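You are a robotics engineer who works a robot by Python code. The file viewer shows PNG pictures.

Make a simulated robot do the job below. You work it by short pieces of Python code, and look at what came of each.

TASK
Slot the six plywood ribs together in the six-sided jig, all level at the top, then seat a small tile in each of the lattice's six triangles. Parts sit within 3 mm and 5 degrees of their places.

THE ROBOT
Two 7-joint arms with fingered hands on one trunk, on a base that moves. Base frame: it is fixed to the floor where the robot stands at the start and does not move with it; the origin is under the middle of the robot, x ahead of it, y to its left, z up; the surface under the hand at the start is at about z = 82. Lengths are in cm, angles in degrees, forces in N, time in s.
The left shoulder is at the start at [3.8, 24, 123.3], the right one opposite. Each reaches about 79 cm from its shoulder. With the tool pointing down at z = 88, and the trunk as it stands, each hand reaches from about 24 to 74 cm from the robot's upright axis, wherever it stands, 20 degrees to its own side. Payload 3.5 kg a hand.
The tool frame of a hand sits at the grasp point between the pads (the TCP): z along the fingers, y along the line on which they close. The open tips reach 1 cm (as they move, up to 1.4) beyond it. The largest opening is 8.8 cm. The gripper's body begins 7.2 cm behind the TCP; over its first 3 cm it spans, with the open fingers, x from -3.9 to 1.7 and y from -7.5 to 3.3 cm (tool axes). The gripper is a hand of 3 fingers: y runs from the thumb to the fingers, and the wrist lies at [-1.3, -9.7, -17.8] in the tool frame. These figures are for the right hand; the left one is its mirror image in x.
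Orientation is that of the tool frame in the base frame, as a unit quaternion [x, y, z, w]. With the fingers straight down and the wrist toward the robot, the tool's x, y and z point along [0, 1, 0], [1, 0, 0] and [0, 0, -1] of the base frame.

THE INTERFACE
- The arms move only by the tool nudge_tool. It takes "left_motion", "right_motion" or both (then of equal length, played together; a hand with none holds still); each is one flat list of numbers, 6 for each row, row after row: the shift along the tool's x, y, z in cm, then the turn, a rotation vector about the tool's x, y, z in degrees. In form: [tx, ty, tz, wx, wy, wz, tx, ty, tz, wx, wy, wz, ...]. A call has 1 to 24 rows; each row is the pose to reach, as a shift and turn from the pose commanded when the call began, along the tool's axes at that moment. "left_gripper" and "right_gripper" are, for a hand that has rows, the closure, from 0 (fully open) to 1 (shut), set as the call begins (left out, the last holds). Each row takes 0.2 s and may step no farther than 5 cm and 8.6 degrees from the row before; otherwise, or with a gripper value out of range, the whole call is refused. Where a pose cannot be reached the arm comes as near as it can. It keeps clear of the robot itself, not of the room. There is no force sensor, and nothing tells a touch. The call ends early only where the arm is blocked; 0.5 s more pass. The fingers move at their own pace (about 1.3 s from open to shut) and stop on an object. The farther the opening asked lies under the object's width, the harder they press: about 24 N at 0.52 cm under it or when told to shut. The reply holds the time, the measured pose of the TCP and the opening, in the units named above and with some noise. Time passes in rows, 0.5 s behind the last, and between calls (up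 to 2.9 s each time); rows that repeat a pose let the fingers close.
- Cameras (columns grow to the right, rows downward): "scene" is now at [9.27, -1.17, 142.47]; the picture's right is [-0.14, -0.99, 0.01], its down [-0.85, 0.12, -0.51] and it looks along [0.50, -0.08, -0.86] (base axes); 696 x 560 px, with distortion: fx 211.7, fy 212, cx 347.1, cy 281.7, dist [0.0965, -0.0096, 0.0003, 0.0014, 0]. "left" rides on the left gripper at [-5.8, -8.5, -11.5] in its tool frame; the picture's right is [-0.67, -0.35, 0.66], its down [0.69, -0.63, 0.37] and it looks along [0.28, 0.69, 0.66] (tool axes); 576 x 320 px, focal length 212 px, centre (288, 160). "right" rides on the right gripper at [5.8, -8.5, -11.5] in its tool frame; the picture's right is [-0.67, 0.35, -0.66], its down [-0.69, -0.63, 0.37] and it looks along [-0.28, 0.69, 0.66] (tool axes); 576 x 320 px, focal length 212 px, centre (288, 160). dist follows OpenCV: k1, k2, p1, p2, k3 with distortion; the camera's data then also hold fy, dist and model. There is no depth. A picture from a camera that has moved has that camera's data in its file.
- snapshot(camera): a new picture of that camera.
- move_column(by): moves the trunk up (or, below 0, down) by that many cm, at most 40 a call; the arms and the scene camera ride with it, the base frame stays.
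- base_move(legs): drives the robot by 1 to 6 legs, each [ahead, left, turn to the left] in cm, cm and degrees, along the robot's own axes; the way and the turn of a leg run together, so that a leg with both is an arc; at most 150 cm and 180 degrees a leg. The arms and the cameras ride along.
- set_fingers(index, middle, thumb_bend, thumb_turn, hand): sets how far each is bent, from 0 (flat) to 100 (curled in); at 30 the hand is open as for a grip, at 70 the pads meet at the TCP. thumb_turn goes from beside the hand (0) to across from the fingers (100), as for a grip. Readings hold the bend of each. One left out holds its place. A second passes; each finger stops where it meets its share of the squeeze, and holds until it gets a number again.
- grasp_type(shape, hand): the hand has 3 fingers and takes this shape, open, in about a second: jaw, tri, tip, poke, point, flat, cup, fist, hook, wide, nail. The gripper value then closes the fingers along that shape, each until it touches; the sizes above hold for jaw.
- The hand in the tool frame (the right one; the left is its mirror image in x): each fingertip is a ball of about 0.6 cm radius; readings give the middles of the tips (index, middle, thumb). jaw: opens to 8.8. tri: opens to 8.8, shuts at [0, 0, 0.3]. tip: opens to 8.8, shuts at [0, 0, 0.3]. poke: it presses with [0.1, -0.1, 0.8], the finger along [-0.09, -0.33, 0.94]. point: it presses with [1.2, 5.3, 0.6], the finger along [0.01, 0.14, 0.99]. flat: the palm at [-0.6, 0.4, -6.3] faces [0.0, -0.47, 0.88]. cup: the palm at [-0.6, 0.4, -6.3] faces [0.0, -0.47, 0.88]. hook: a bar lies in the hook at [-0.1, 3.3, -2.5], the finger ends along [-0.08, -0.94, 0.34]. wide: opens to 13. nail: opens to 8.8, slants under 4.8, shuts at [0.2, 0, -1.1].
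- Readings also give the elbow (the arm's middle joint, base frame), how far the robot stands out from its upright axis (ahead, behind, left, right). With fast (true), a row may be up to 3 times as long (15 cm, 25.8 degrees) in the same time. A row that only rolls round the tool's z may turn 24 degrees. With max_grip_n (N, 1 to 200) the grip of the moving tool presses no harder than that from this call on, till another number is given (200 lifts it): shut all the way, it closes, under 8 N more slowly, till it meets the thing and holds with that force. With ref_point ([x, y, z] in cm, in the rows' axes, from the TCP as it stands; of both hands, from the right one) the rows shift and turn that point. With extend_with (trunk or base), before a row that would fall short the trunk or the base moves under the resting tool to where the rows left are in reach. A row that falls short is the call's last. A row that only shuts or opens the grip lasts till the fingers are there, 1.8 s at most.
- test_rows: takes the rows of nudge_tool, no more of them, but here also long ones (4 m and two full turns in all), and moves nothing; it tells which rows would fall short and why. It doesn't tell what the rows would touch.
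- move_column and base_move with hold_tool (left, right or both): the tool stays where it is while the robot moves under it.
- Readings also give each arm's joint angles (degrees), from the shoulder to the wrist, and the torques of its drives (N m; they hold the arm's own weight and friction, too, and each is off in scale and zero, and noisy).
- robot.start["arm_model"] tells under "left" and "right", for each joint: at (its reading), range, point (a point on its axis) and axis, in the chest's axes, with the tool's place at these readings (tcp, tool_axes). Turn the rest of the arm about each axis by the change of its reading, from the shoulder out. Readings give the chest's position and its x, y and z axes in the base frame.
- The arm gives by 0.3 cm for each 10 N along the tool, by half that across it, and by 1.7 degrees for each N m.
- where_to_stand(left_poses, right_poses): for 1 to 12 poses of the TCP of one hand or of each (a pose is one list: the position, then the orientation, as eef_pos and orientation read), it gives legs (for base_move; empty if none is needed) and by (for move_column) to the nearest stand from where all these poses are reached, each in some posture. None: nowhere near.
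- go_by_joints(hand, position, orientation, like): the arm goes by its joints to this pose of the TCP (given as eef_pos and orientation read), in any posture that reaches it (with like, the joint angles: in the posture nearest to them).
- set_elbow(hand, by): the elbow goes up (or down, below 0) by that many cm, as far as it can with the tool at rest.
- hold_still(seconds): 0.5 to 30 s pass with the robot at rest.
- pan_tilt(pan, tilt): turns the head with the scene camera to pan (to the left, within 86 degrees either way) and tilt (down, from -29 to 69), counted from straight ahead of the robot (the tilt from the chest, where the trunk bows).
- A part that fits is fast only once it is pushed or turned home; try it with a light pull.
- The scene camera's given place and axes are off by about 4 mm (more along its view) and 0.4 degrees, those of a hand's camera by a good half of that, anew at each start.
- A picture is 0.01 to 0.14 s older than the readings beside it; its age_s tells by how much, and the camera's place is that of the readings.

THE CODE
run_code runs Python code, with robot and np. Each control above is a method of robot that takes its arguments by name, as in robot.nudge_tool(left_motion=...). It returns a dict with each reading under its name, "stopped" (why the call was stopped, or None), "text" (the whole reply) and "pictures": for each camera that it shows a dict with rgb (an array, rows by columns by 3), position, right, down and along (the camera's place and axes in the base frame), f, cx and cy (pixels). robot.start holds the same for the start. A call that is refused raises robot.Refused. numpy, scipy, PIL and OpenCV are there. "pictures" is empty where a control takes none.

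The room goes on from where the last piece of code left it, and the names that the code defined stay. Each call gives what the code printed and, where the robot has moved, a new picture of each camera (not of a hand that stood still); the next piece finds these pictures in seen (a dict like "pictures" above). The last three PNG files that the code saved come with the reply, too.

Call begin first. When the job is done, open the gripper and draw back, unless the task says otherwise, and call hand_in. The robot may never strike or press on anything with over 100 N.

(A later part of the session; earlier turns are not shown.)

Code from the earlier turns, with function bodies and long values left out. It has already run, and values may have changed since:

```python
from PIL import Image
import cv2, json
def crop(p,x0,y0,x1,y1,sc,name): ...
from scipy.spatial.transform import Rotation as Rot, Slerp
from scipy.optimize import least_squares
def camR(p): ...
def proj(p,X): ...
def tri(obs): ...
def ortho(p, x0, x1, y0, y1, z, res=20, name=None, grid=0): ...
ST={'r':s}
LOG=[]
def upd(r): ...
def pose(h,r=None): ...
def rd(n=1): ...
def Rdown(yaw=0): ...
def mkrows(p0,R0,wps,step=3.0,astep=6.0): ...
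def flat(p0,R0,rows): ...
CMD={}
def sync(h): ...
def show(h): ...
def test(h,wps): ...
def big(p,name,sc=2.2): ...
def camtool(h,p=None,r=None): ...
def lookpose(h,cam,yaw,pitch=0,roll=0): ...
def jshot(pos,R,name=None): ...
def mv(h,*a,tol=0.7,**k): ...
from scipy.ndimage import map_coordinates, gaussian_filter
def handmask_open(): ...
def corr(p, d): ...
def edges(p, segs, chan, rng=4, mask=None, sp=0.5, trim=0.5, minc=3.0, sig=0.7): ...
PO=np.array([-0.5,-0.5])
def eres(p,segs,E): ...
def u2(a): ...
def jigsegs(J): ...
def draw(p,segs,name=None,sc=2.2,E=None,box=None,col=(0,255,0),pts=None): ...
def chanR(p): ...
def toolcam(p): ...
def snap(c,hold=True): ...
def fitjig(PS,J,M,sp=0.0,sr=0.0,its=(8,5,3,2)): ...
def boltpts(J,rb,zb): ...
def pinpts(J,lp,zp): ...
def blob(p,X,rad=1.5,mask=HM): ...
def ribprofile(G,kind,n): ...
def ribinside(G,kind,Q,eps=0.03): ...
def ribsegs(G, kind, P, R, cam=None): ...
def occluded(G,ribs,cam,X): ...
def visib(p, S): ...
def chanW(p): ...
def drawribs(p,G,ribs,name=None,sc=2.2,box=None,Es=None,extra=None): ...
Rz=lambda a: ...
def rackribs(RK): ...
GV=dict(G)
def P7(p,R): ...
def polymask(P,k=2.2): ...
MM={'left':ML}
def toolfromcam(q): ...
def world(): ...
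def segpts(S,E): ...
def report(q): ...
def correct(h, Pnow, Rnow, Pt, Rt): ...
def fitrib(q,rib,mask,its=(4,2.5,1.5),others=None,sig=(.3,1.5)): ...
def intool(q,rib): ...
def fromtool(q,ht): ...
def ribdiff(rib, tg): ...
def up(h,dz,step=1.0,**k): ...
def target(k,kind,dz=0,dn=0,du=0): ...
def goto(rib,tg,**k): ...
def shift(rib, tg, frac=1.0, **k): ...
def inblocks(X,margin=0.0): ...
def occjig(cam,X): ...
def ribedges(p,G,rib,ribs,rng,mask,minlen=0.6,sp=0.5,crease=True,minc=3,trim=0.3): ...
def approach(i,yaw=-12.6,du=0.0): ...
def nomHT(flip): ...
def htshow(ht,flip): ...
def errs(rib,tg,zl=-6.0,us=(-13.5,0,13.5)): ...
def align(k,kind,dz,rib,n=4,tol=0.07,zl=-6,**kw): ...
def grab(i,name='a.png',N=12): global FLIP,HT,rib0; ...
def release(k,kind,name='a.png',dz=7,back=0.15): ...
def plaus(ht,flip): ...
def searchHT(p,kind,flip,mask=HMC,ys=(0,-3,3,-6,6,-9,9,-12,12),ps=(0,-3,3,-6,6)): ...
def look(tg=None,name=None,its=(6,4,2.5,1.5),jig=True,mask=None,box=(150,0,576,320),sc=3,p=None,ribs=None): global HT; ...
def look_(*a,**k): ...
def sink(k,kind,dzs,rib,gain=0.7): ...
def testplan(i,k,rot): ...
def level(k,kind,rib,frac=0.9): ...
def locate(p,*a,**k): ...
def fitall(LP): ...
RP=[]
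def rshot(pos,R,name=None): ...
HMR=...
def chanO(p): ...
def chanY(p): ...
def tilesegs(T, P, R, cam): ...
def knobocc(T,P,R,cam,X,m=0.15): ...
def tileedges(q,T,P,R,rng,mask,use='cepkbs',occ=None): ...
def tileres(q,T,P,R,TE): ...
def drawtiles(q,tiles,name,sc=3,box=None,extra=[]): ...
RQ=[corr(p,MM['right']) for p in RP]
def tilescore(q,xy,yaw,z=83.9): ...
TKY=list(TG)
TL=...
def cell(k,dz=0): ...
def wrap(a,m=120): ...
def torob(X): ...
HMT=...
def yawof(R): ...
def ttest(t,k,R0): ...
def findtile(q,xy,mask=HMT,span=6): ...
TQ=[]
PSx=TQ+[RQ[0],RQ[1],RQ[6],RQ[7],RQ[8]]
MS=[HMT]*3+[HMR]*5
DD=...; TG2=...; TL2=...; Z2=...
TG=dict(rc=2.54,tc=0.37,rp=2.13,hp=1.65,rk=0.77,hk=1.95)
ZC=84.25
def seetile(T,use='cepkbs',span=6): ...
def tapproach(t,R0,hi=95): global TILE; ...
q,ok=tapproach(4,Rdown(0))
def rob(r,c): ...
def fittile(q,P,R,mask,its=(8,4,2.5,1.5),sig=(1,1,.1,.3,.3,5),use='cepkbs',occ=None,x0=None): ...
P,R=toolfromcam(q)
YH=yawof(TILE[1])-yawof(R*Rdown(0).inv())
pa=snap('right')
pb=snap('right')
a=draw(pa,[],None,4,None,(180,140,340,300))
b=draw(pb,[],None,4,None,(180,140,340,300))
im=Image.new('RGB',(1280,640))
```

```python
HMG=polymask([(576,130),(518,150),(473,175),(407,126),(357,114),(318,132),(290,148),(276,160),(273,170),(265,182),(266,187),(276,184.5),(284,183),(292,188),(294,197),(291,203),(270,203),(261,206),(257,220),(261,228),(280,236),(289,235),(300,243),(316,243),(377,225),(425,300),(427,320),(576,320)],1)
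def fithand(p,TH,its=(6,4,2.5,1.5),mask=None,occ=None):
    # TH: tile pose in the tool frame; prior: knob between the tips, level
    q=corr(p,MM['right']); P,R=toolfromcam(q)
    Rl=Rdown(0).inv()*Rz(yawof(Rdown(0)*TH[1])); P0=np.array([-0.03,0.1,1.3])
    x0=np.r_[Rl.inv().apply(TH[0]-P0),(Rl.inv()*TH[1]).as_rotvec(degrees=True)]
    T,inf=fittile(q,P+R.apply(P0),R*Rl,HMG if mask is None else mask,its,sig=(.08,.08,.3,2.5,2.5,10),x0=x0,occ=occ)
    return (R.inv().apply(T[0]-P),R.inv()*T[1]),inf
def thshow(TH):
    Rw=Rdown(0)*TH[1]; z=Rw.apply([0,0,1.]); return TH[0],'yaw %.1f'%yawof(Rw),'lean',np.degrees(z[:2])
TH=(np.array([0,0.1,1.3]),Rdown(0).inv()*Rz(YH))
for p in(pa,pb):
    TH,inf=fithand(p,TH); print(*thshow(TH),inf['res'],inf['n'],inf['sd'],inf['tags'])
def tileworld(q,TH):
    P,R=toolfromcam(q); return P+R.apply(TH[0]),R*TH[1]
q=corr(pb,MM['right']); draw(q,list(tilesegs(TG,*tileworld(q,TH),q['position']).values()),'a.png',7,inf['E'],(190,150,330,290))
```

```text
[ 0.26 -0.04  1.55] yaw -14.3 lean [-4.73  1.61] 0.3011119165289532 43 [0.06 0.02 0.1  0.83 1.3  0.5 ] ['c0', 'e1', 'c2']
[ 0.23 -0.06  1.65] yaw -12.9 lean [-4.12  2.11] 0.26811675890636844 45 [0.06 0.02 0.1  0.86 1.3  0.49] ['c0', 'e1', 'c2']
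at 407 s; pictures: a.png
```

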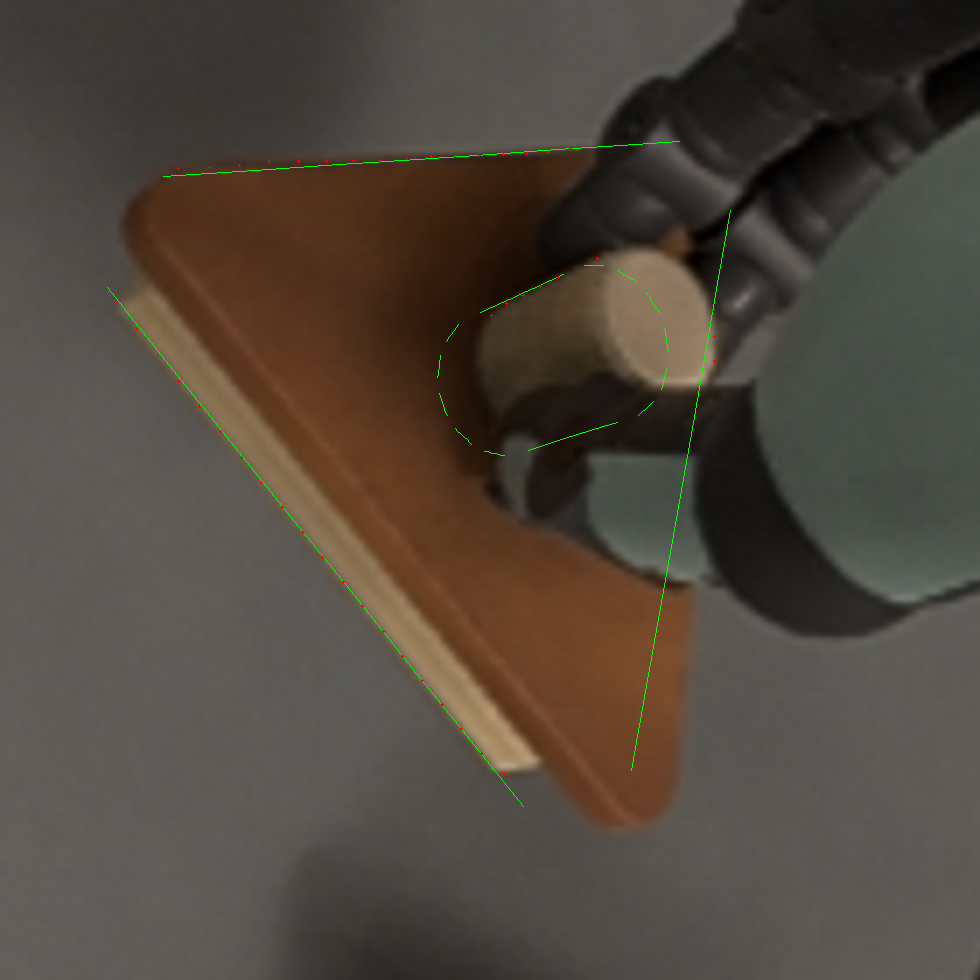

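```python
def chanO2(p):
    a=gaussian_filter(p['rgb'].astype(float),(0.5,0.5,0)); return 300*(a[...,0]-a[...,1])/(a[...,0]+a[...,1]+10)
def refine_rgb(p,E,w=1.3):
    a=gaussian_filter(p['rgb'].astype(float),(0.5,0.5,0)); ss=np.arange(-w-0.5,w+0.51,0.1); E=E.copy()
    for e in E:
        n=e[4:6]; t=np.array([-n[1],n[0]]); pr=0
        for k in(-1,0,1):
            u=e[2:4]+k*t+ss[:,None]*n+PO; pr=pr+np.stack([map_coordinates(a[...,c],[u[:,1],u[:,0]],order=1) for c in range(3)],1)
        g=np.linalg.norm(pr[10:]-pr[:-10],axis=1); sc=ss[5:-5]; j=np.argmax(g)
        if 0<j<len(g)-1:
            wt=np.clip(g-0.8*g[j],0,None); e[2:4]+=n*(wt@sc/wt.sum())
    return E
def tileedges(q,T,P,R,rng,mask,use='cepkbs',occ=None):
    S=tilesegs(T,P,R,q['position']); CH={'O':chanO2(q),'W':chanY(q),'Y':chanY(q)}; out=[]
    for tag,sg in S.items():
        if tag[0] not in use: continue
        E=edges(q,[sg[:4]],CH[sg[4]] if tag[0]!='p' else chanW(q),rng,mask,sp=0.3,trim=0.15,minc=3 if tag[0] not in 'ce' else 6)
        if len(E):
            X=segpts([sg],E); ok=np.ones(len(E),bool)
            if tag[0] in 'cep': ok&=~knobocc(T,P,R,q['position'],X,0.3)
            if occ is not None: ok&=~occ(X)
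            if ok.any(): out.append((tag,refine_rgb(q,E[ok]) if tag[0] in 'ce' else E[ok]))
    return out
def fithand(p,TH,its=(7,4,2.5,1.5),mask=None,occ=None,use='cepkbs'):
    q=corr(p,MM['right']); P,R=toolfromcam(q)
    Rl=Rdown(0).inv()*Rz(yawof(Rdown(0)*TH[1])); P0=np.array([-0.05,0.05,1.25])
    x0=np.r_[Rl.inv().apply(TH[0]-P0),(Rl.inv()*TH[1]).as_rotvec(degrees=True)]
    T,inf=fittile(q,P+R.apply(P0),R*Rl,HMG if mask is None else mask,its,sig=(.12,.12,.3,2.5,2.5,10),x0=x0,occ=occ,use=use)
    return (R.inv().apply(T[0]-P),R.inv()*T[1]),inf
TH=(np.array([-0.1,0.1,1.15]),Rdown(0).inv()*Rz(YH))
ims=[]
for p in(pa,pb):
    TH,inf=fithand(p,TH); print(*thshow(TH),inf['res'],inf['n'],inf['sd'],inf['tags'])
    q=corr(p,MM['right']); ims.append(draw(q,list(tilesegs(TG,*tileworld(q,TH),q['position']).values()),None,5.5,inf['E'],(195,160,310,280)))
im=Image.new('RGB',(1270,660)); im.paste(ims[0],(0,0)); im.paste(ims[1],(636,0)); im.save('a.png')
```

```text
[0.08 0.11 1.3 ] yaw -14.1 lean [-1.38  2.07] 0.10615691251766143 72 [0.03 0.01 0.05 0.77 0.49 0.47] ['c0', 'e1', 'p1', 'c2']
[0.07 0.09 1.33] yaw -12.9 lean [-0.02  1.84] 0.08916890313377976 72 [0.03 0.01 0.05 0.78 0.49 0.48] ['c0', 'e1', 'p1', 'c2']
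at 407 s; pictures: a.png
```

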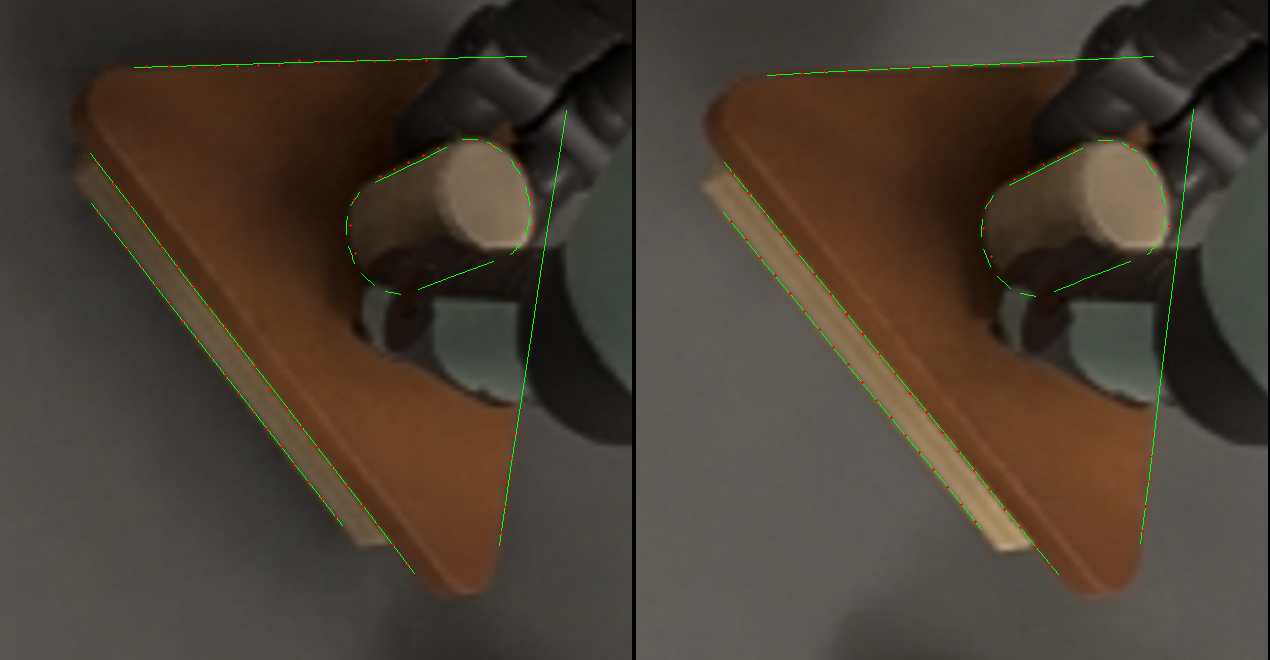

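```python
qpre=[corr(p,MM['right']) for p in LOG[-6:-2]]
PSx=TQ+qpre+[RQ[0],RQ[1],RQ[6],RQ[7],RQ[8]]; MS=[HMT]*7+[HMR]*5; DD=np.zeros((len(PSx),6)); TG2=dict(TG); Z2=ZC; TL2=TL.copy()
for i,q in enumerate(PSx[3:7]):
    T,inf=fittile(q,np.r_[TL[4,:2],ZC],Rz(TL[4,2]),HMT,sig=(1,1,.015,.05,.05,5)); DD[3+i,:3]=camR(q)@(np.r_[TL[4,:2],ZC]-T[0])
for rng in(3,2,1.5):
    TE={(i,t):(tileedges(corr(q,DD[i]),TG2,np.r_[TL2[t,:2],Z2],Rz(TL2[t,2]),rng,MS[i]) if (t!=4 or i<7) else []) for i,q in enumerate(PSx) for t in range(2,6)}
    def f(x):
        T=dict(zip(TKY,x[:6])); zc=x[6]; tl=x[7:25].reshape(6,3); dd=x[25:].reshape(-1,6); r=[]
        for i,q0 in enumerate(PSx):
            q=corr(q0,dd[i])
            for t in range(2,6):
                if TE[i,t]: r.append(rob(tileres(q,T,np.r_[tl[t,:2],zc],Rz(tl[t,2]),TE[i,t]),0.7)/0.6)
        r+=[(dd/np.array([.08]*3+[.12]*3)).ravel(),(tl-TL).ravel()/3]
        return np.concatenate(r)
    o=least_squares(f,np.r_[[TG2[k] for k in TKY],Z2,TL2.ravel(),DD.ravel()],max_nfev=8)
    TG2=dict(zip(TKY,o.x[:6])); Z2=o.x[6]; TL2=o.x[7:25].reshape(6,3); DD=o.x[25:].reshape(-1,6)
    print(o.x[:7],np.median(abs(o.fun))*0.6)
print(np.sqrt(np.diag(np.linalg.inv(o.jac.T@o.jac)))[:7])
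TG=TG2
for p in(pa,pb):
    TH,inf=fithand(p,TH); print(*thshow(TH),inf['res'],inf['n'],inf['sd'],inf['tags'])
crop(RP[7],0,0,110,45,11,'a.png')
```

```text
[ 2.55  0.5   2.08  1.6   0.76  1.99 84.18] 0.12334156228141309
[ 2.55  0.5   2.08  1.6   0.77  1.99 84.18] 0.12429925063295563
[ 2.55  0.5   2.08  1.6   0.77  1.99 84.18] 0.12113996831438974
[0.01 0.01 0.02 0.02 0.   0.02 0.07]
[0.04 0.2  1.41] yaw -13.6 lean [0.74 0.52] 0.05891029450708442 73 [0.03 0.02 0.05 0.74 0.49 0.47] ['c0', 'e1', 'p1', 'c2']
[0.03 0.18 1.44] yaw -12.4 lean [2.22 0.46] 0.06059100475557608 73 [0.03 0.01 0.05 0.74 0.5  0.48] ['c0', 'e1', 'p1', 'c2']
at 407 s; pictures: a.png
```

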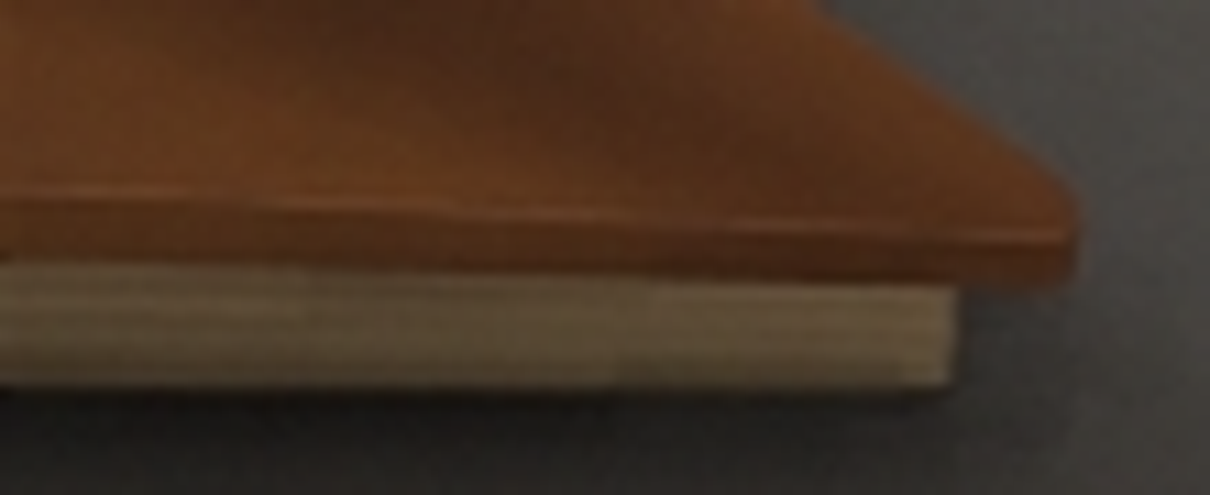

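```python
ZC=84.2; SEATED={}
def tilehull(q,P,R,grow=0.25):
    L=[(2*TG['rc']-0.45+grow)*u2(120*j)+s_*u2(120*j+90)+[0,0,z] for j in range(3) for s_ in(-.45,.45) for z in(0.05,-TG['tc'])]
    Lp=[(2*TG['rp']+grow)*u2(120*j)+[0,0,z] for j in range(3) for z in(-TG['tc'],-TG['tc']-TG['hp']-0.2)]
    Lk=[(TG['rk']+grow)*u2(a)+[0,0,z] for a in range(0,360,45) for z in(0,TG['hk']+0.1)]
    return [R.apply(np.array(x))+P for x in(L,Lk,Lp)]
def scenemask(q,base,held=None):
    m=base.astype(np.uint8).copy()
    for T,n in [(T,2) for T in SEATED.values()]+([(held,3)] if held else []):
        for X in tilehull(q,*T)[:n]:
            if (((X-q['position'])@q['along'])>2).all(): cv2.fillConvexPoly(m,cv2.convexHull(proj(q,X).round().astype(np.int32)),1)
    return cv2.dilate(m,np.ones((5,5),np.uint8))>0
def ctarget(k,dz,Rnow):
    P,a=cell(k,dz); y=yawof(Rnow); return P,Rz(y+wrap(a-y))
def terr(T,k):
    P,R=ctarget(k,0,T[1]); z=T[1].apply([0,0,1.]); lo=np.array([0,0,-TG['tc']-TG['hp']])
    return dict(top=T[0]-P,low=(T[0]+T[1].apply(lo))-(P+lo),yaw=yawof(T[1])-yawof(R),lean=np.degrees(z[:2]))
DR=np.zeros(6)
def tlook(k,name=None,use='cepkbs',p=None):
    global TH,DR
    p=p or snap('right'); TH,inf=fithand(p,TH,use=use)
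    q0=corr(corr(p,MM['right']),DR); m=scenemask(q0,HMG,tileworld(q0,TH))
    q=locate(p,m,its=(5,3,1.5),jig=True,D0=DR,sig=(.2,.2)); DR=q['D']; T=tileworld(q,TH); e=terr(T,k)
    print('low',e['low'],'top',e['top'],'yaw %.1f'%((e['yaw']+180)%360-180),'lean',e['lean'],'| hand',*thshow(TH),'res %.2f n %d | lattice %.2f n %d'%(inf['res'],inf['n'],q['res'],len(q['E'])),'tq',p['read']['right_joint torques'][:4])
    if name:
        im=drawribs(q,GV,world(),None,4,(100,60,400,320),[inf['E'],q['E']],extra=list(tilesegs(TG,*T,q['position']).values())); im.save(name)
    return q,T,e
def tgoto(T,k,dz,**kw): return mv('right',*correct('right',*T,*ctarget(k,dz,T[1])),**kw)
def tcarry(k,dz=5.0):
    q=corr(snap('right'),MM['right']); T=tileworld(q,TH); P,R=CMD['right']
    w=correct('right',*T,*ctarget(k,6.5,T[1])); w2=correct('right',*T,*ctarget(k,dz,T[1]))
    mv('right',wps=[([P[0],P[1],w[0][2]],R),w,w2],step=2.0,astep=4)
tcarry(4,4.0)
q,T,e=tlook(4,'a.png')
```

```text
right [44.72 -3.24 95.61] w 0.85 err [-0.04 -0.03  0.13] rot [0.04 0.1  0.01] q [  48.   25.  -49.  108.   55. -107.   89.]
low [ 0.16 -0.17  3.98] top [ 0.18 -0.18  3.98] yaw 0.3 lean [ 0.43 -0.19] | hand [0.02 0.13 1.43] yaw -12.0 lean [2.45 0.38] res 0.11 n 71 | lattice 0.21 n 424 tq [15.62, 1.17, 3.73, 1.73]
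at 414 s; pictures: scene, right, a.png
```

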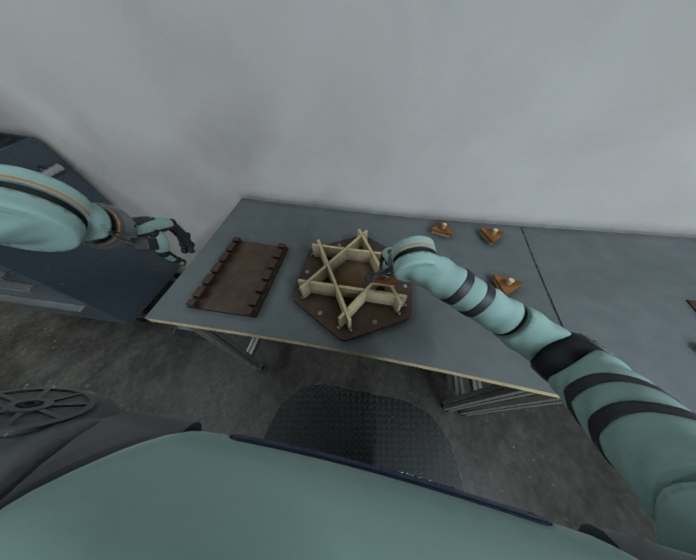

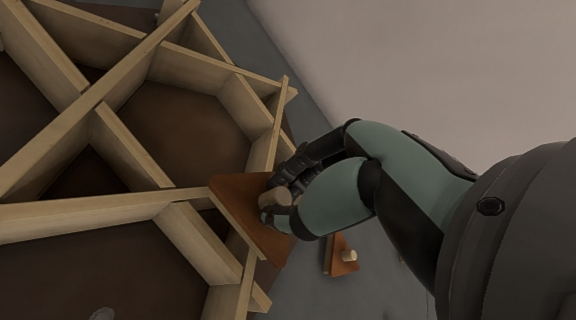

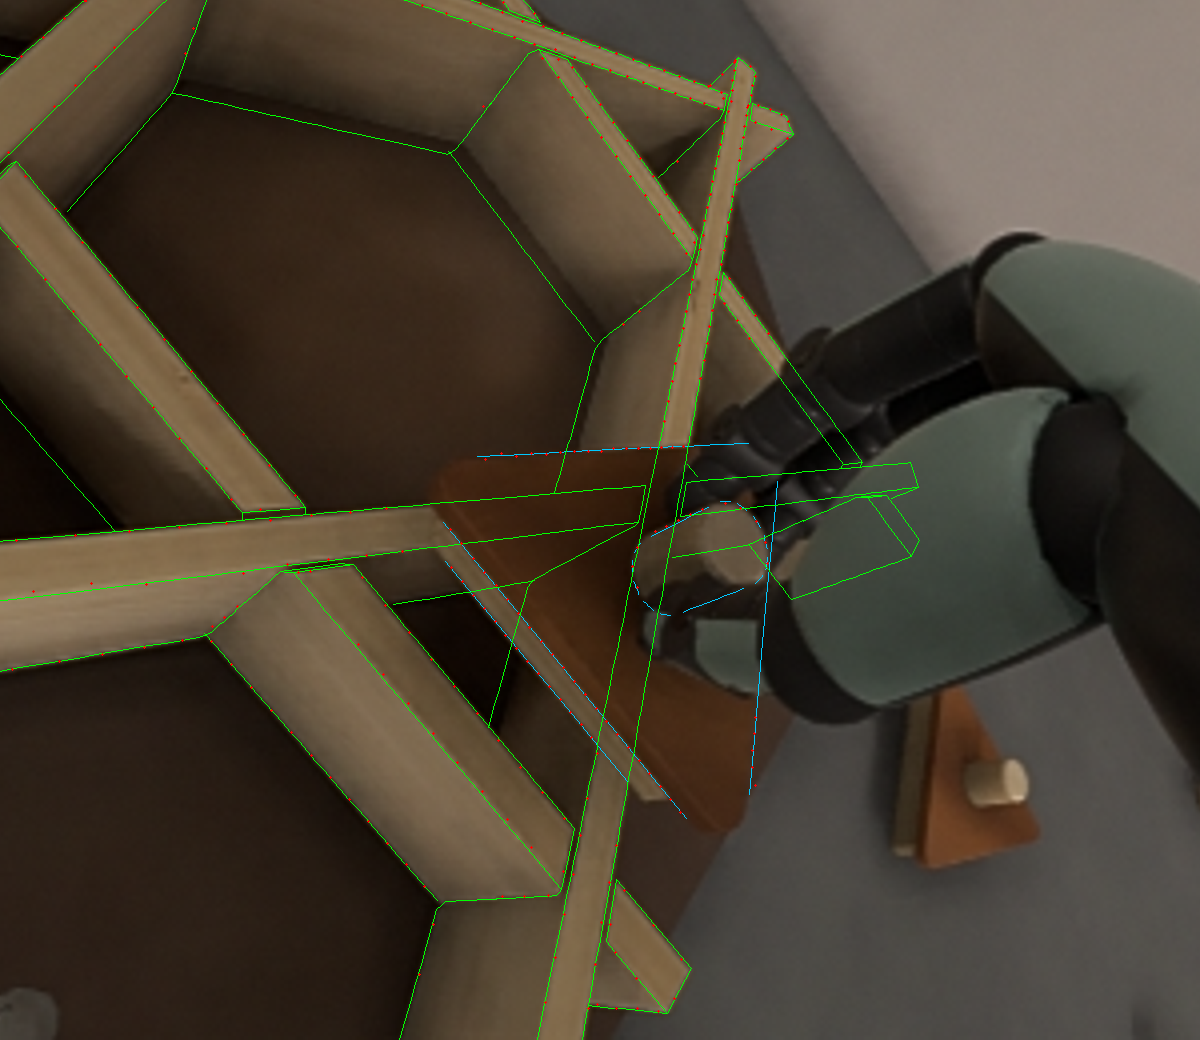

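```python
def tshift(T,k,dz,gain=0.8,**kw):
    e=terr(T,k); d=-e['low'].copy(); d[:2]*=gain; d[2]+=dz; P,R=CMD['right']; return mv('right',P+d,R,step=0.3,quiet=True,**kw)
def talign(T,k,dz=2.4,n=4):
    for i in range(n):
        e=terr(T,k)
        if i==0 or abs(e['yaw'])>0.7 or abs(e['lean']).max()>1.5: tgoto(T,k,dz,step=0.5,quiet=True)
        else: tshift(T,k,dz,1.0)
        q,T,e=tlook(k)
        if np.linalg.norm(e['low'][:2])<0.06 and abs(e['yaw'])<0.7 and abs(e['lean']).max()<1.5: return q,T,True
    return q,T,False
def tsink(T,k,dzs):
    for dz in dzs:
        tshift(T,k,dz,0.6); q,T,e=tlook(k,use='cepkbs' if dz>1.9 else 'cekbs')
        if e['top'][2]-dz>0.3 or abs(e['lean']).max()>3.5: print('halt'); return q,T,False
    return q,T,True
q,T,ok=talign(T,4)
if ok: q,T,ok=tsink(T,4,[1.9,1.5,1.1])
q,T,e=tlook(4,'a.png',use='cekbs',p=LOG[-1])
```

```text
low [-0.09  0.03  2.38] top [-0.09  0.03  2.38] yaw 0.1 lean [ 0.   -0.09] | hand [0.02 0.14 1.45] yaw -11.8 lean [ 2.44 -0.07] res 0.10 n 73 | lattice 0.18 n 383 tq [15.47, 1.62, 3.61, 1.89]
low [-0.08  0.03  2.37] top [-0.08  0.02  2.37] yaw 0.2 lean [-0.06 -0.21] | hand [0.01 0.14 1.46] yaw -11.7 lean [ 2.39 -0.19] res 0.10 n 72 | lattice 0.19 n 380 tq [15.27, 1.24, 3.63, 1.87]
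low [ 0.05 -0.03  2.38] top [ 0.05 -0.03  2.38] yaw -0.1 lean [-0.01  0.17] | hand [0.03 0.13 1.43] yaw -12.0 lean [2.41 0.19] res 0.09 n 73 | lattice 0.21 n 390 tq [15.53, 1.34, 3.7, 1.92]
low [ 0.03 -0.01  2.45] top [ 0.03 -0.01  2.45] yaw 0.1 lean [-0.06 -0.08] | hand [0.02 0.14 1.44] yaw -11.7 lean [ 2.35 -0.05] res 0.09 n 73 | lattice 0.20 n 388 tq [15.4, 1.41, 3.69, 1.93]
low [ 0.08 -0.    1.86] top [0.04 0.02 1.86] yaw -0.2 lean [-1.16  0.66] | hand [0.   0.16 1.46] yaw -12.0 lean [1.27 0.65] res 0.11 n 55 | lattice 0.20 n 369 tq [15.37, 1.47, 3.72, 1.9]
low [-0.01 -0.05  1.48] top [-0.03 -0.03  1.48] yaw -0.3 lean [-0.7   0.48] | hand [0.02 0.15 1.45] yaw -12.1 lean [1.72 0.51] res 0.10 n 55 | lattice 0.19 n 361 tq [15.42, 1.01, 3.68, 1.93]
low [ 0.04 -0.    1.17] top [0.   0.02 1.17] yaw -0.2 lean [-0.99  0.6 ] | hand [0.02 0.15 1.44] yaw -12.0 lean [1.44 0.61] res 0.20 n 55 | lattice 0.20 n 356 tq [15.31, 1.4, 3.6, 1.79]
low [ 0.04 -0.    1.17] top [0.   0.02 1.17] yaw -0.2 lean [-0.99  0.6 ] | hand [0.02 0.15 1.44] yaw -12.0 lean [1.44 0.61] res 0.20 n 55 | lattice 0.20 n 356 tq [15.31, 1.4, 3.6, 1.79]
at 422 s; pictures: scene, right, a.png
```

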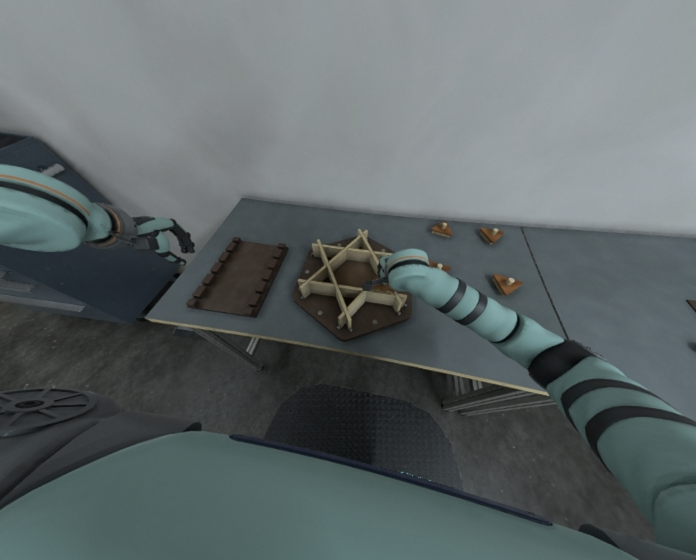

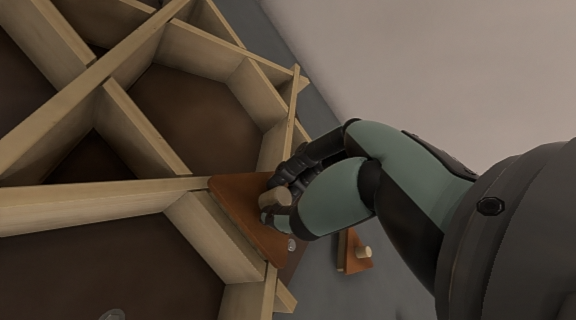

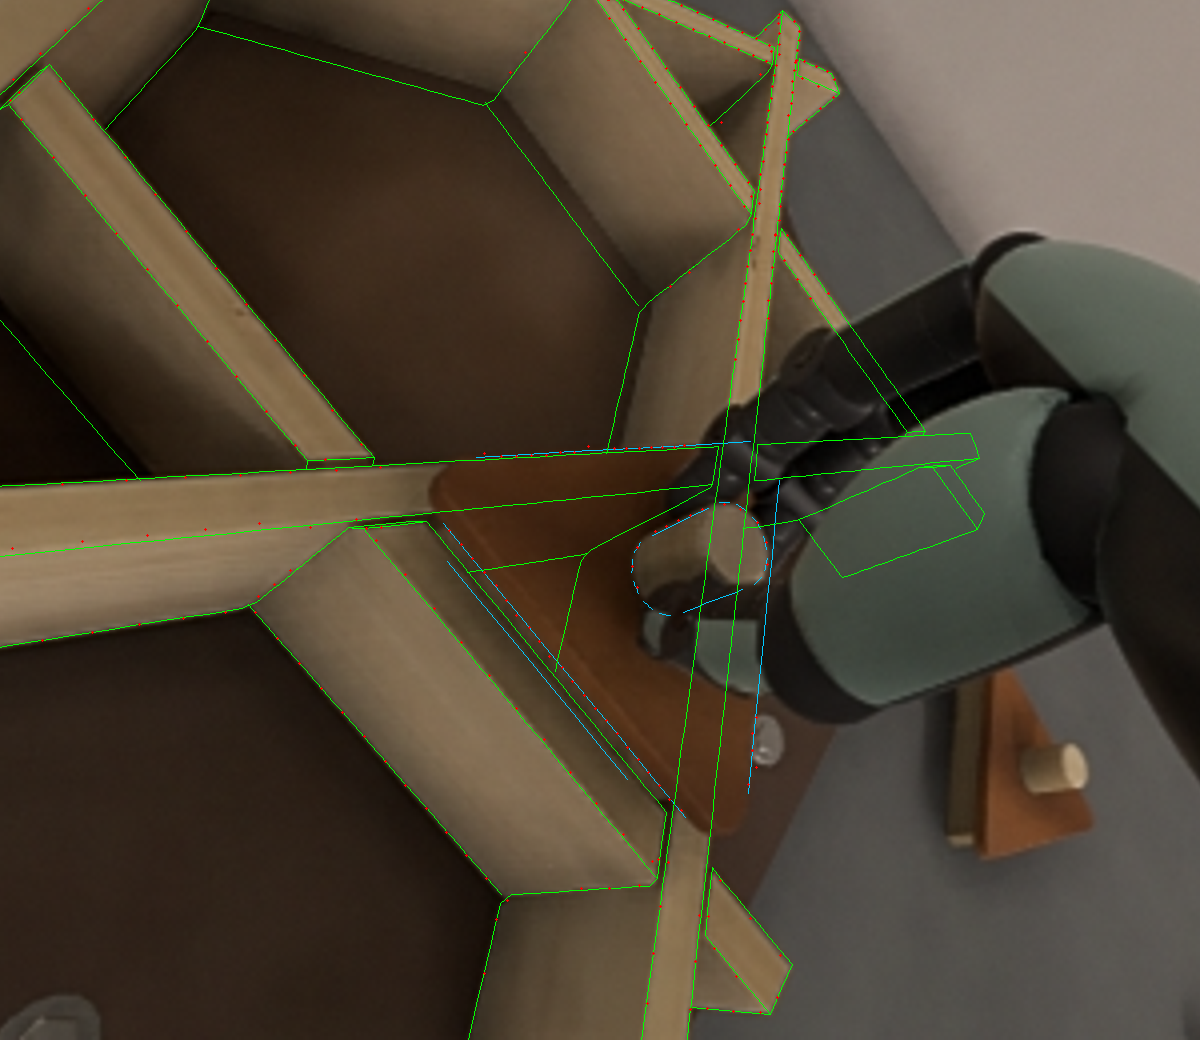

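```python
q,T,ok=tsink(T,4,[0.6,0.2,-0.1])
up('right',-0.2,0.1); q,T,e=tlook(4,'a.png',use='cekbs')
```

```text
low [ 0.01 -0.1   0.63] top [-0.05 -0.03  0.63] yaw -1.2 lean [-1.66  2.07] | hand [0.   0.14 1.4 ] yaw -13.0 lean [0.73 2.05] res 0.16 n 55 | lattice 0.18 n 334 tq [15.27, 1.19, 3.6, 2.01]
low [-0.04 -0.01  0.22] top [-0.09  0.03  0.22] yaw -0.4 lean [-1.21  1.04] | hand [0.02 0.13 1.4 ] yaw -12.2 lean [1.1  1.08] res 0.10 n 56 | lattice 0.18 n 318 tq [15.08, 1.04, 3.51, 2.04]
low [0.02 0.04 0.02] top [-0.    0.06  0.02] yaw -0.4 lean [-0.45  0.64] | hand [0.06 0.15 1.37] yaw -12.2 lean [1.99 0.71] res 0.11 n 56 | lattice 0.17 n 314 tq [13.34, 0.7, 2.77, 1.69]
right [44.55 -2.96 91.44] w 0.92 err [-0.06 -0.01  0.29] rot [-0.33 -0.04 -0.15] q [  45.   24.  -53.  105.   47. -100.   88.]
low [ 0.03  0.04 -0.  ] top [ 0.01  0.06 -0.  ] yaw -0.3 lean [-0.52  0.51] | hand [0.06 0.14 1.29] yaw -12.1 lean [2.   0.57] res 0.13 n 56 | lattice 0.19 n 312 tq [11.63, 0.72, 1.71, 0.57]
at 427 s; pictures: scene, right, a.png
```

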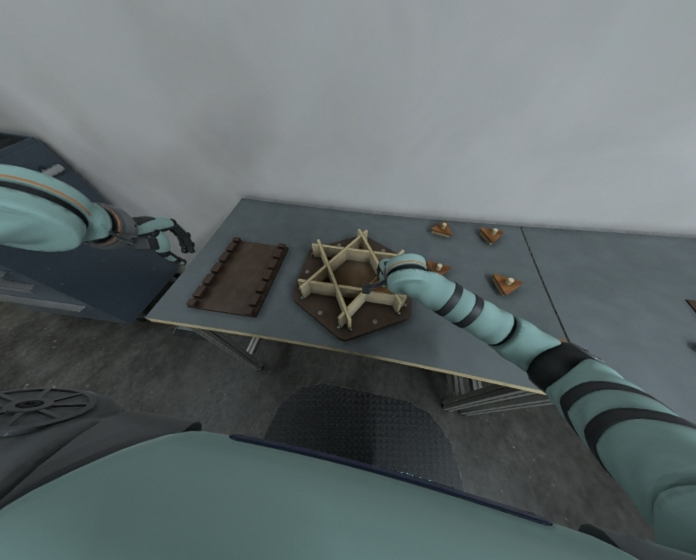

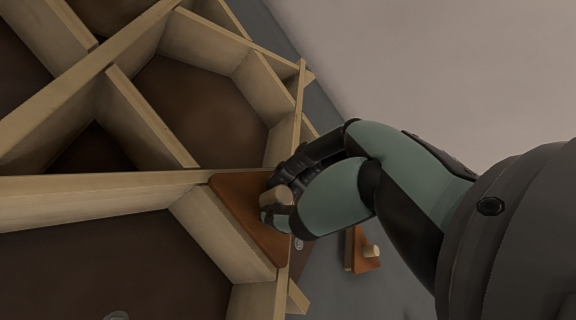

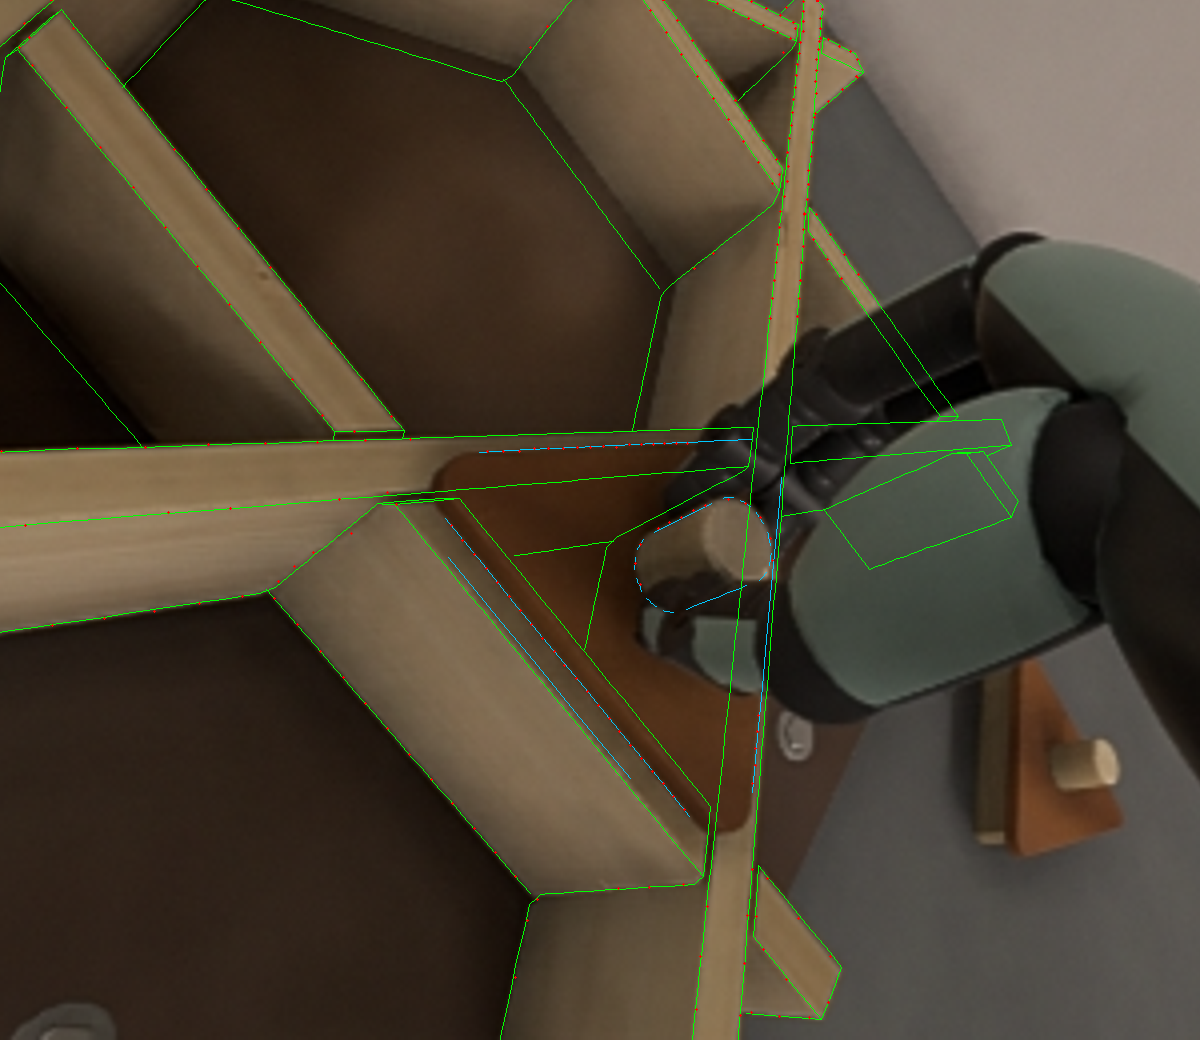

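```python
def trelease(k,T,name=None):
    global DR
    up('right',0.2,0.1,quiet=True); mv('right',grip=0.6,hold=3,quiet=True); up('right',2,0.6,quiet=True); up('right',3.5,1.2,quiet=True)
    SEATED[k]=ctarget(k,0,T[1]); p=snap('right'); q0=corr(corr(p,MM['right']),DR)
    q=locate(p,scenemask(q0,HMT),its=(5,3,1.5),D0=DR,sig=(.2,.2)); T,inf=fittile(q,*SEATED[k],HMT,sig=(.3,.3,.3,3,3,5),use='cekbs')
    print('seated',k,terr(T,k),inf['res'],inf['n'])
    if name: drawtiles(q,[T],name,4,(100,60,400,320))
def tgrab(q,N=8):
    global TH
    P,R=toolfromcam(q); TH=(R.inv().apply(TILE[0]-P),R.inv()*TILE[1])
    mv('right',grip=0.72,hold=1,quiet=True,max_grip_n=N); mv('right',grip=1.0,hold=4,quiet=True)
    upd(robot.hold_still(seconds=0.5)); p=snap('right'); TH=(np.array([0.03,0.15,TH[0][2]]),TH[1]); TH,inf=fithand(p,TH); print(ST['r']['right_width'],ST['r']['right_fingertips'],*thshow(TH),inf['res'],inf['n'])
    up('right',2.4,0.6,quiet=True); up('right',3,1.0,quiet=True)
    p=snap('right'); TH,inf=fithand(p,TH); print(ST['r']['right_width'],ST['r']['right_fingertips'],*thshow(TH),inf['res'],inf['n'])
    q=corr(p,MM['right']); draw(q,list(tilesegs(TG,*tileworld(q,TH),q['position']).values()),'b.png',5,inf['E'],(180,140,340,300))
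    return inf['res']<0.25 and inf['n']>40
trelease(4,T,'a.png')
ttest(5,3,Rdown(10))
q,ok=tapproach(5,Rdown(10),hi=97)
if ok: ok=tgrab(q)
```

```text
seated 4 {'top': array([-0.02,  0.1 ,  0.07]), 'low': array([-0.02,  0.09,  0.07]), 'yaw': np.float64(-0.20859069459663715), 'lean': array([0.07, 0.07])} 0.16088414338229332 73
every row is in reach
right fingertips at the last pose, as now bent (base frame): [[44.1, 7.5, 90.8], [44.0, 6.0, 90.9], [39.2, 7.1, 90.9]]
right [ 26.27 -45.39  91.12] w 3.67 err [-0.2  -0.21  0.12] rot [ 0.15  0.18 -0.02] q [-11.  78.  -2. 102. 100. -48.  -7.]
tile [ 26.41 -45.16  84.2 ] yaw 62.0 res 0.17 n 72 score 21.0 tool-tile [-0.19 -0.2   6.81]
tile [ 26.56 -45.02  84.2 ] yaw 62.0 res 0.09 n 58 score 20.58221586585841 tool-tile [-0.07  0.15  4.07]
tile [ 26.42 -45.01  84.19] yaw 62.1 res 0.16 n 50 score 17.952482942063494 tool-tile [ 0.07 -0.02  2.79]
tile [ 26.45 -45.06  84.2 ] yaw 61.8 res 0.17 n 33 score 16.03979769897327 tool-tile [-0.02  0.08  1.4 ]
right [ 26.49 -45.21  85.71] w 3.67 err [-0.17 -0.11  0.13] rot [-0.07  0.   -0.25] q [ -7.  69.  -7.  96.  94. -47. -12.]
1.0 [[0.74, 0.85, 0.24], [-0.69, 0.93, 0.39], [0.01, -1.25, 0.21]] [-0.09  0.04  1.42] yaw 51.5 lean [0.82 1.06] 0.12045434504485732 53
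1.0 [[0.74, 0.85, 0.24], [-0.69, 0.93, 0.39], [0.01, -1.25, 0.21]] [-0.07  0.09  1.5 ] yaw 51.8 lean [ 1.52 -1.17] 0.11498226457940641 70
at 449 s; pictures: scene, right, a.png, b.png
```

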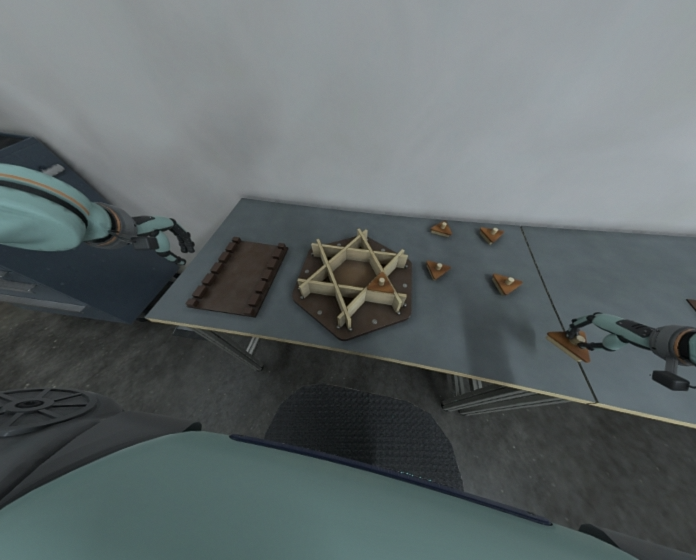

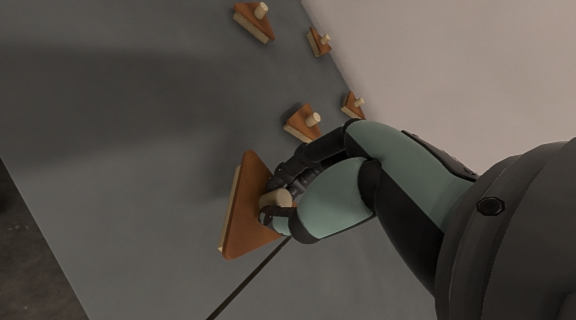

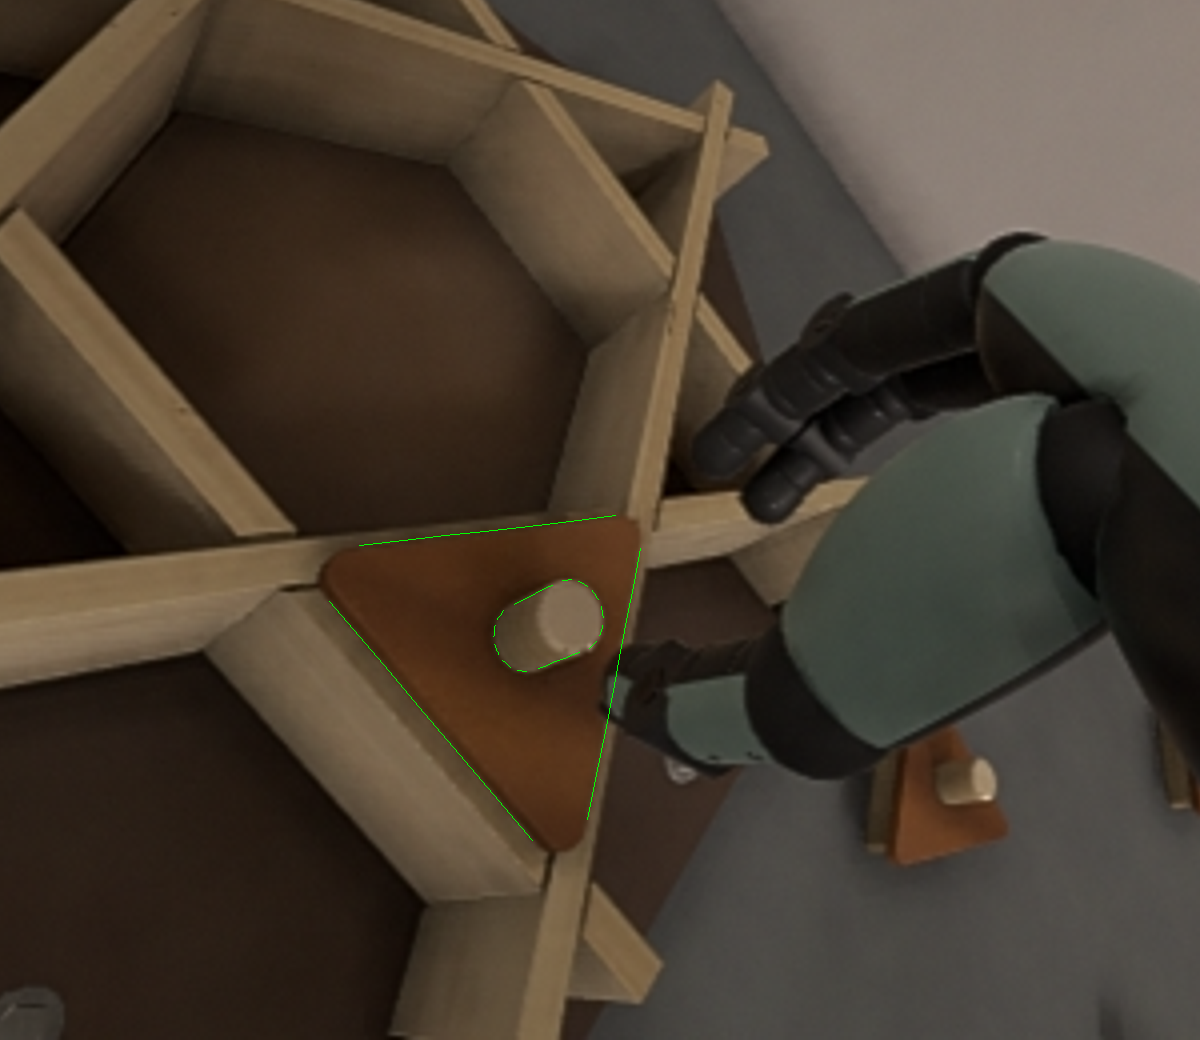

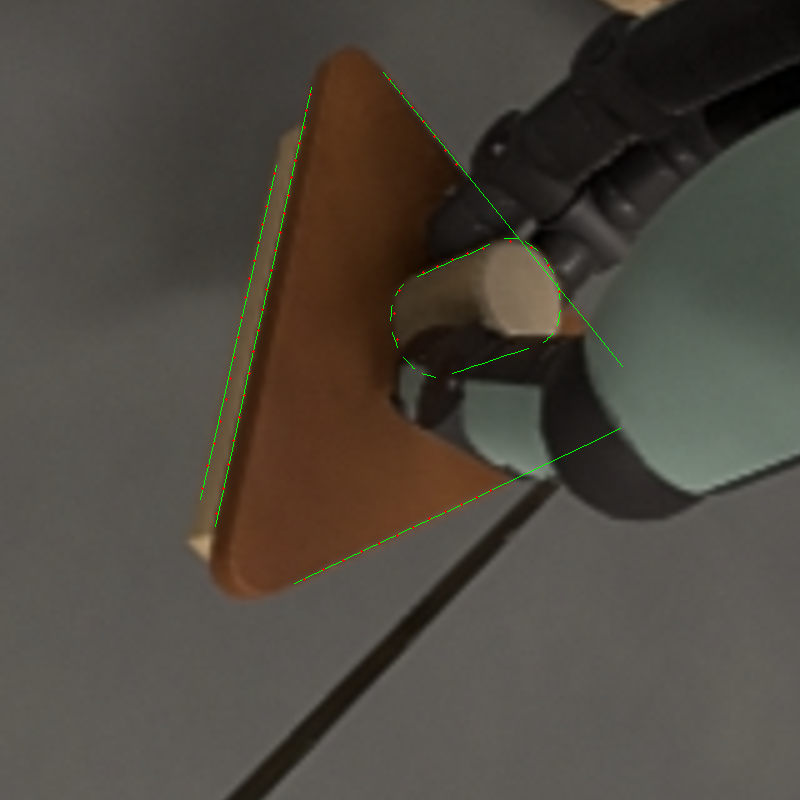

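```python
def tplace(k):
    tcarry(k,4.0); q,T,e=tlook(k)
    q,T,ok=talign(T,k,n=5)
    if ok: q,T,ok=tsink(T,k,[1.8,1.3,0.7,0.2,-0.1])
    if ok:
        up('right',-0.15,0.1); q,T,e=tlook(k,use='cekbs')
        ok=abs(e['top']).max()<0.2
    if ok: trelease(k,T,'a.png')
    else: q,T,e=tlook(k,'a.png',p=LOG[-1])
    return q,T,ok
if ok: q,T,ok=tplace(3)
print(ok)
```

```text
right [41.51  6.8  95.36] w 0.85 err [-0.14 -0.14  0.04] rot [ 0.01 -0.01 -0.13] q [  55.   11.  -60.  104.   57. -123.  112.]
low [-0.09  0.07  3.72] top [-0.05 -0.    3.72] yaw 3.4 lean [ 1.11 -1.84] | hand [0.02 0.06 1.5 ] yaw 55.0 lean [ 2.77 -2.6 ] res 0.11 n 69 | lattice 0.16 n 414 tq [15.06, -1.01, 3.62, 1.76]
low [0.01 0.   2.35] top [0.01 0.03 2.35] yaw -5.9 lean [-0.   0.6] | hand [0.04 0.06 1.52] yaw 49.0 lean [ 2.72 -2.09] res 0.07 n 72 | lattice 0.16 n 413 tq [15.1, -0.87, 3.54, 1.99]
low [ 0.02 -0.02  2.42] top [ 0.03 -0.01  2.42] yaw 1.3 lean [0.22 0.13] | hand [0.03 0.06 1.52] yaw 50.5 lean [ 2.91 -1.96] res 0.08 n 71 | lattice 0.15 n 382 tq [15.01, -0.86, 3.85, 1.77]
low [ 0.02 -0.02  2.45] top [ 0.04 -0.02  2.45] yaw 4.2 lean [ 0.51 -0.01] | hand [0.02 0.07 1.52] yaw 54.4 lean [ 3.14 -2.13] res 0.13 n 70 | lattice 0.16 n 389 tq [15.42, -0.12, 3.64, 1.81]
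low [-0.02  0.03  2.39] top [-0.03  0.03  2.39] yaw 0.5 lean [-0.21 -0.06] | hand [0.02 0.06 1.52] yaw 55.1 lean [ 3.18 -2.22] res 0.14 n 68 | lattice 0.16 n 403 tq [14.93, -1.09, 3.52, 1.87]
low [ 0.08 -0.11  1.73] top [ 0.06 -0.04  1.72] yaw 0.2 lean [-0.65  1.73] | hand [-0.02  0.11  1.55] yaw 54.9 lean [ 2.5  -0.52] res 0.12 n 54 | lattice 0.18 n 405 tq [14.92, -0.72, 3.61, 1.82]
low [-0.26 -0.22  1.54] top [-0.07  0.    1.52] yaw -2.2 lean [5.27 6.05] | hand [-0.14  0.06  1.42] yaw 53.0 lean [7.79 4.55] res 0.16 n 52 | lattice 0.19 n 395 tq [12.98, -0.38, 2.88, 1.51]
halt
low [-0.26 -0.22  1.54] top [-0.07  0.    1.52] yaw -2.2 lean [5.28 6.05] | hand [-0.14  0.06  1.42] yaw 53.0 lean [7.8  4.55] res 0.16 n 52 | lattice 0.19 n 395 tq [12.98, -0.38, 2.88, 1.51]
False
at 466 s; pictures: scene, right, a.png
```

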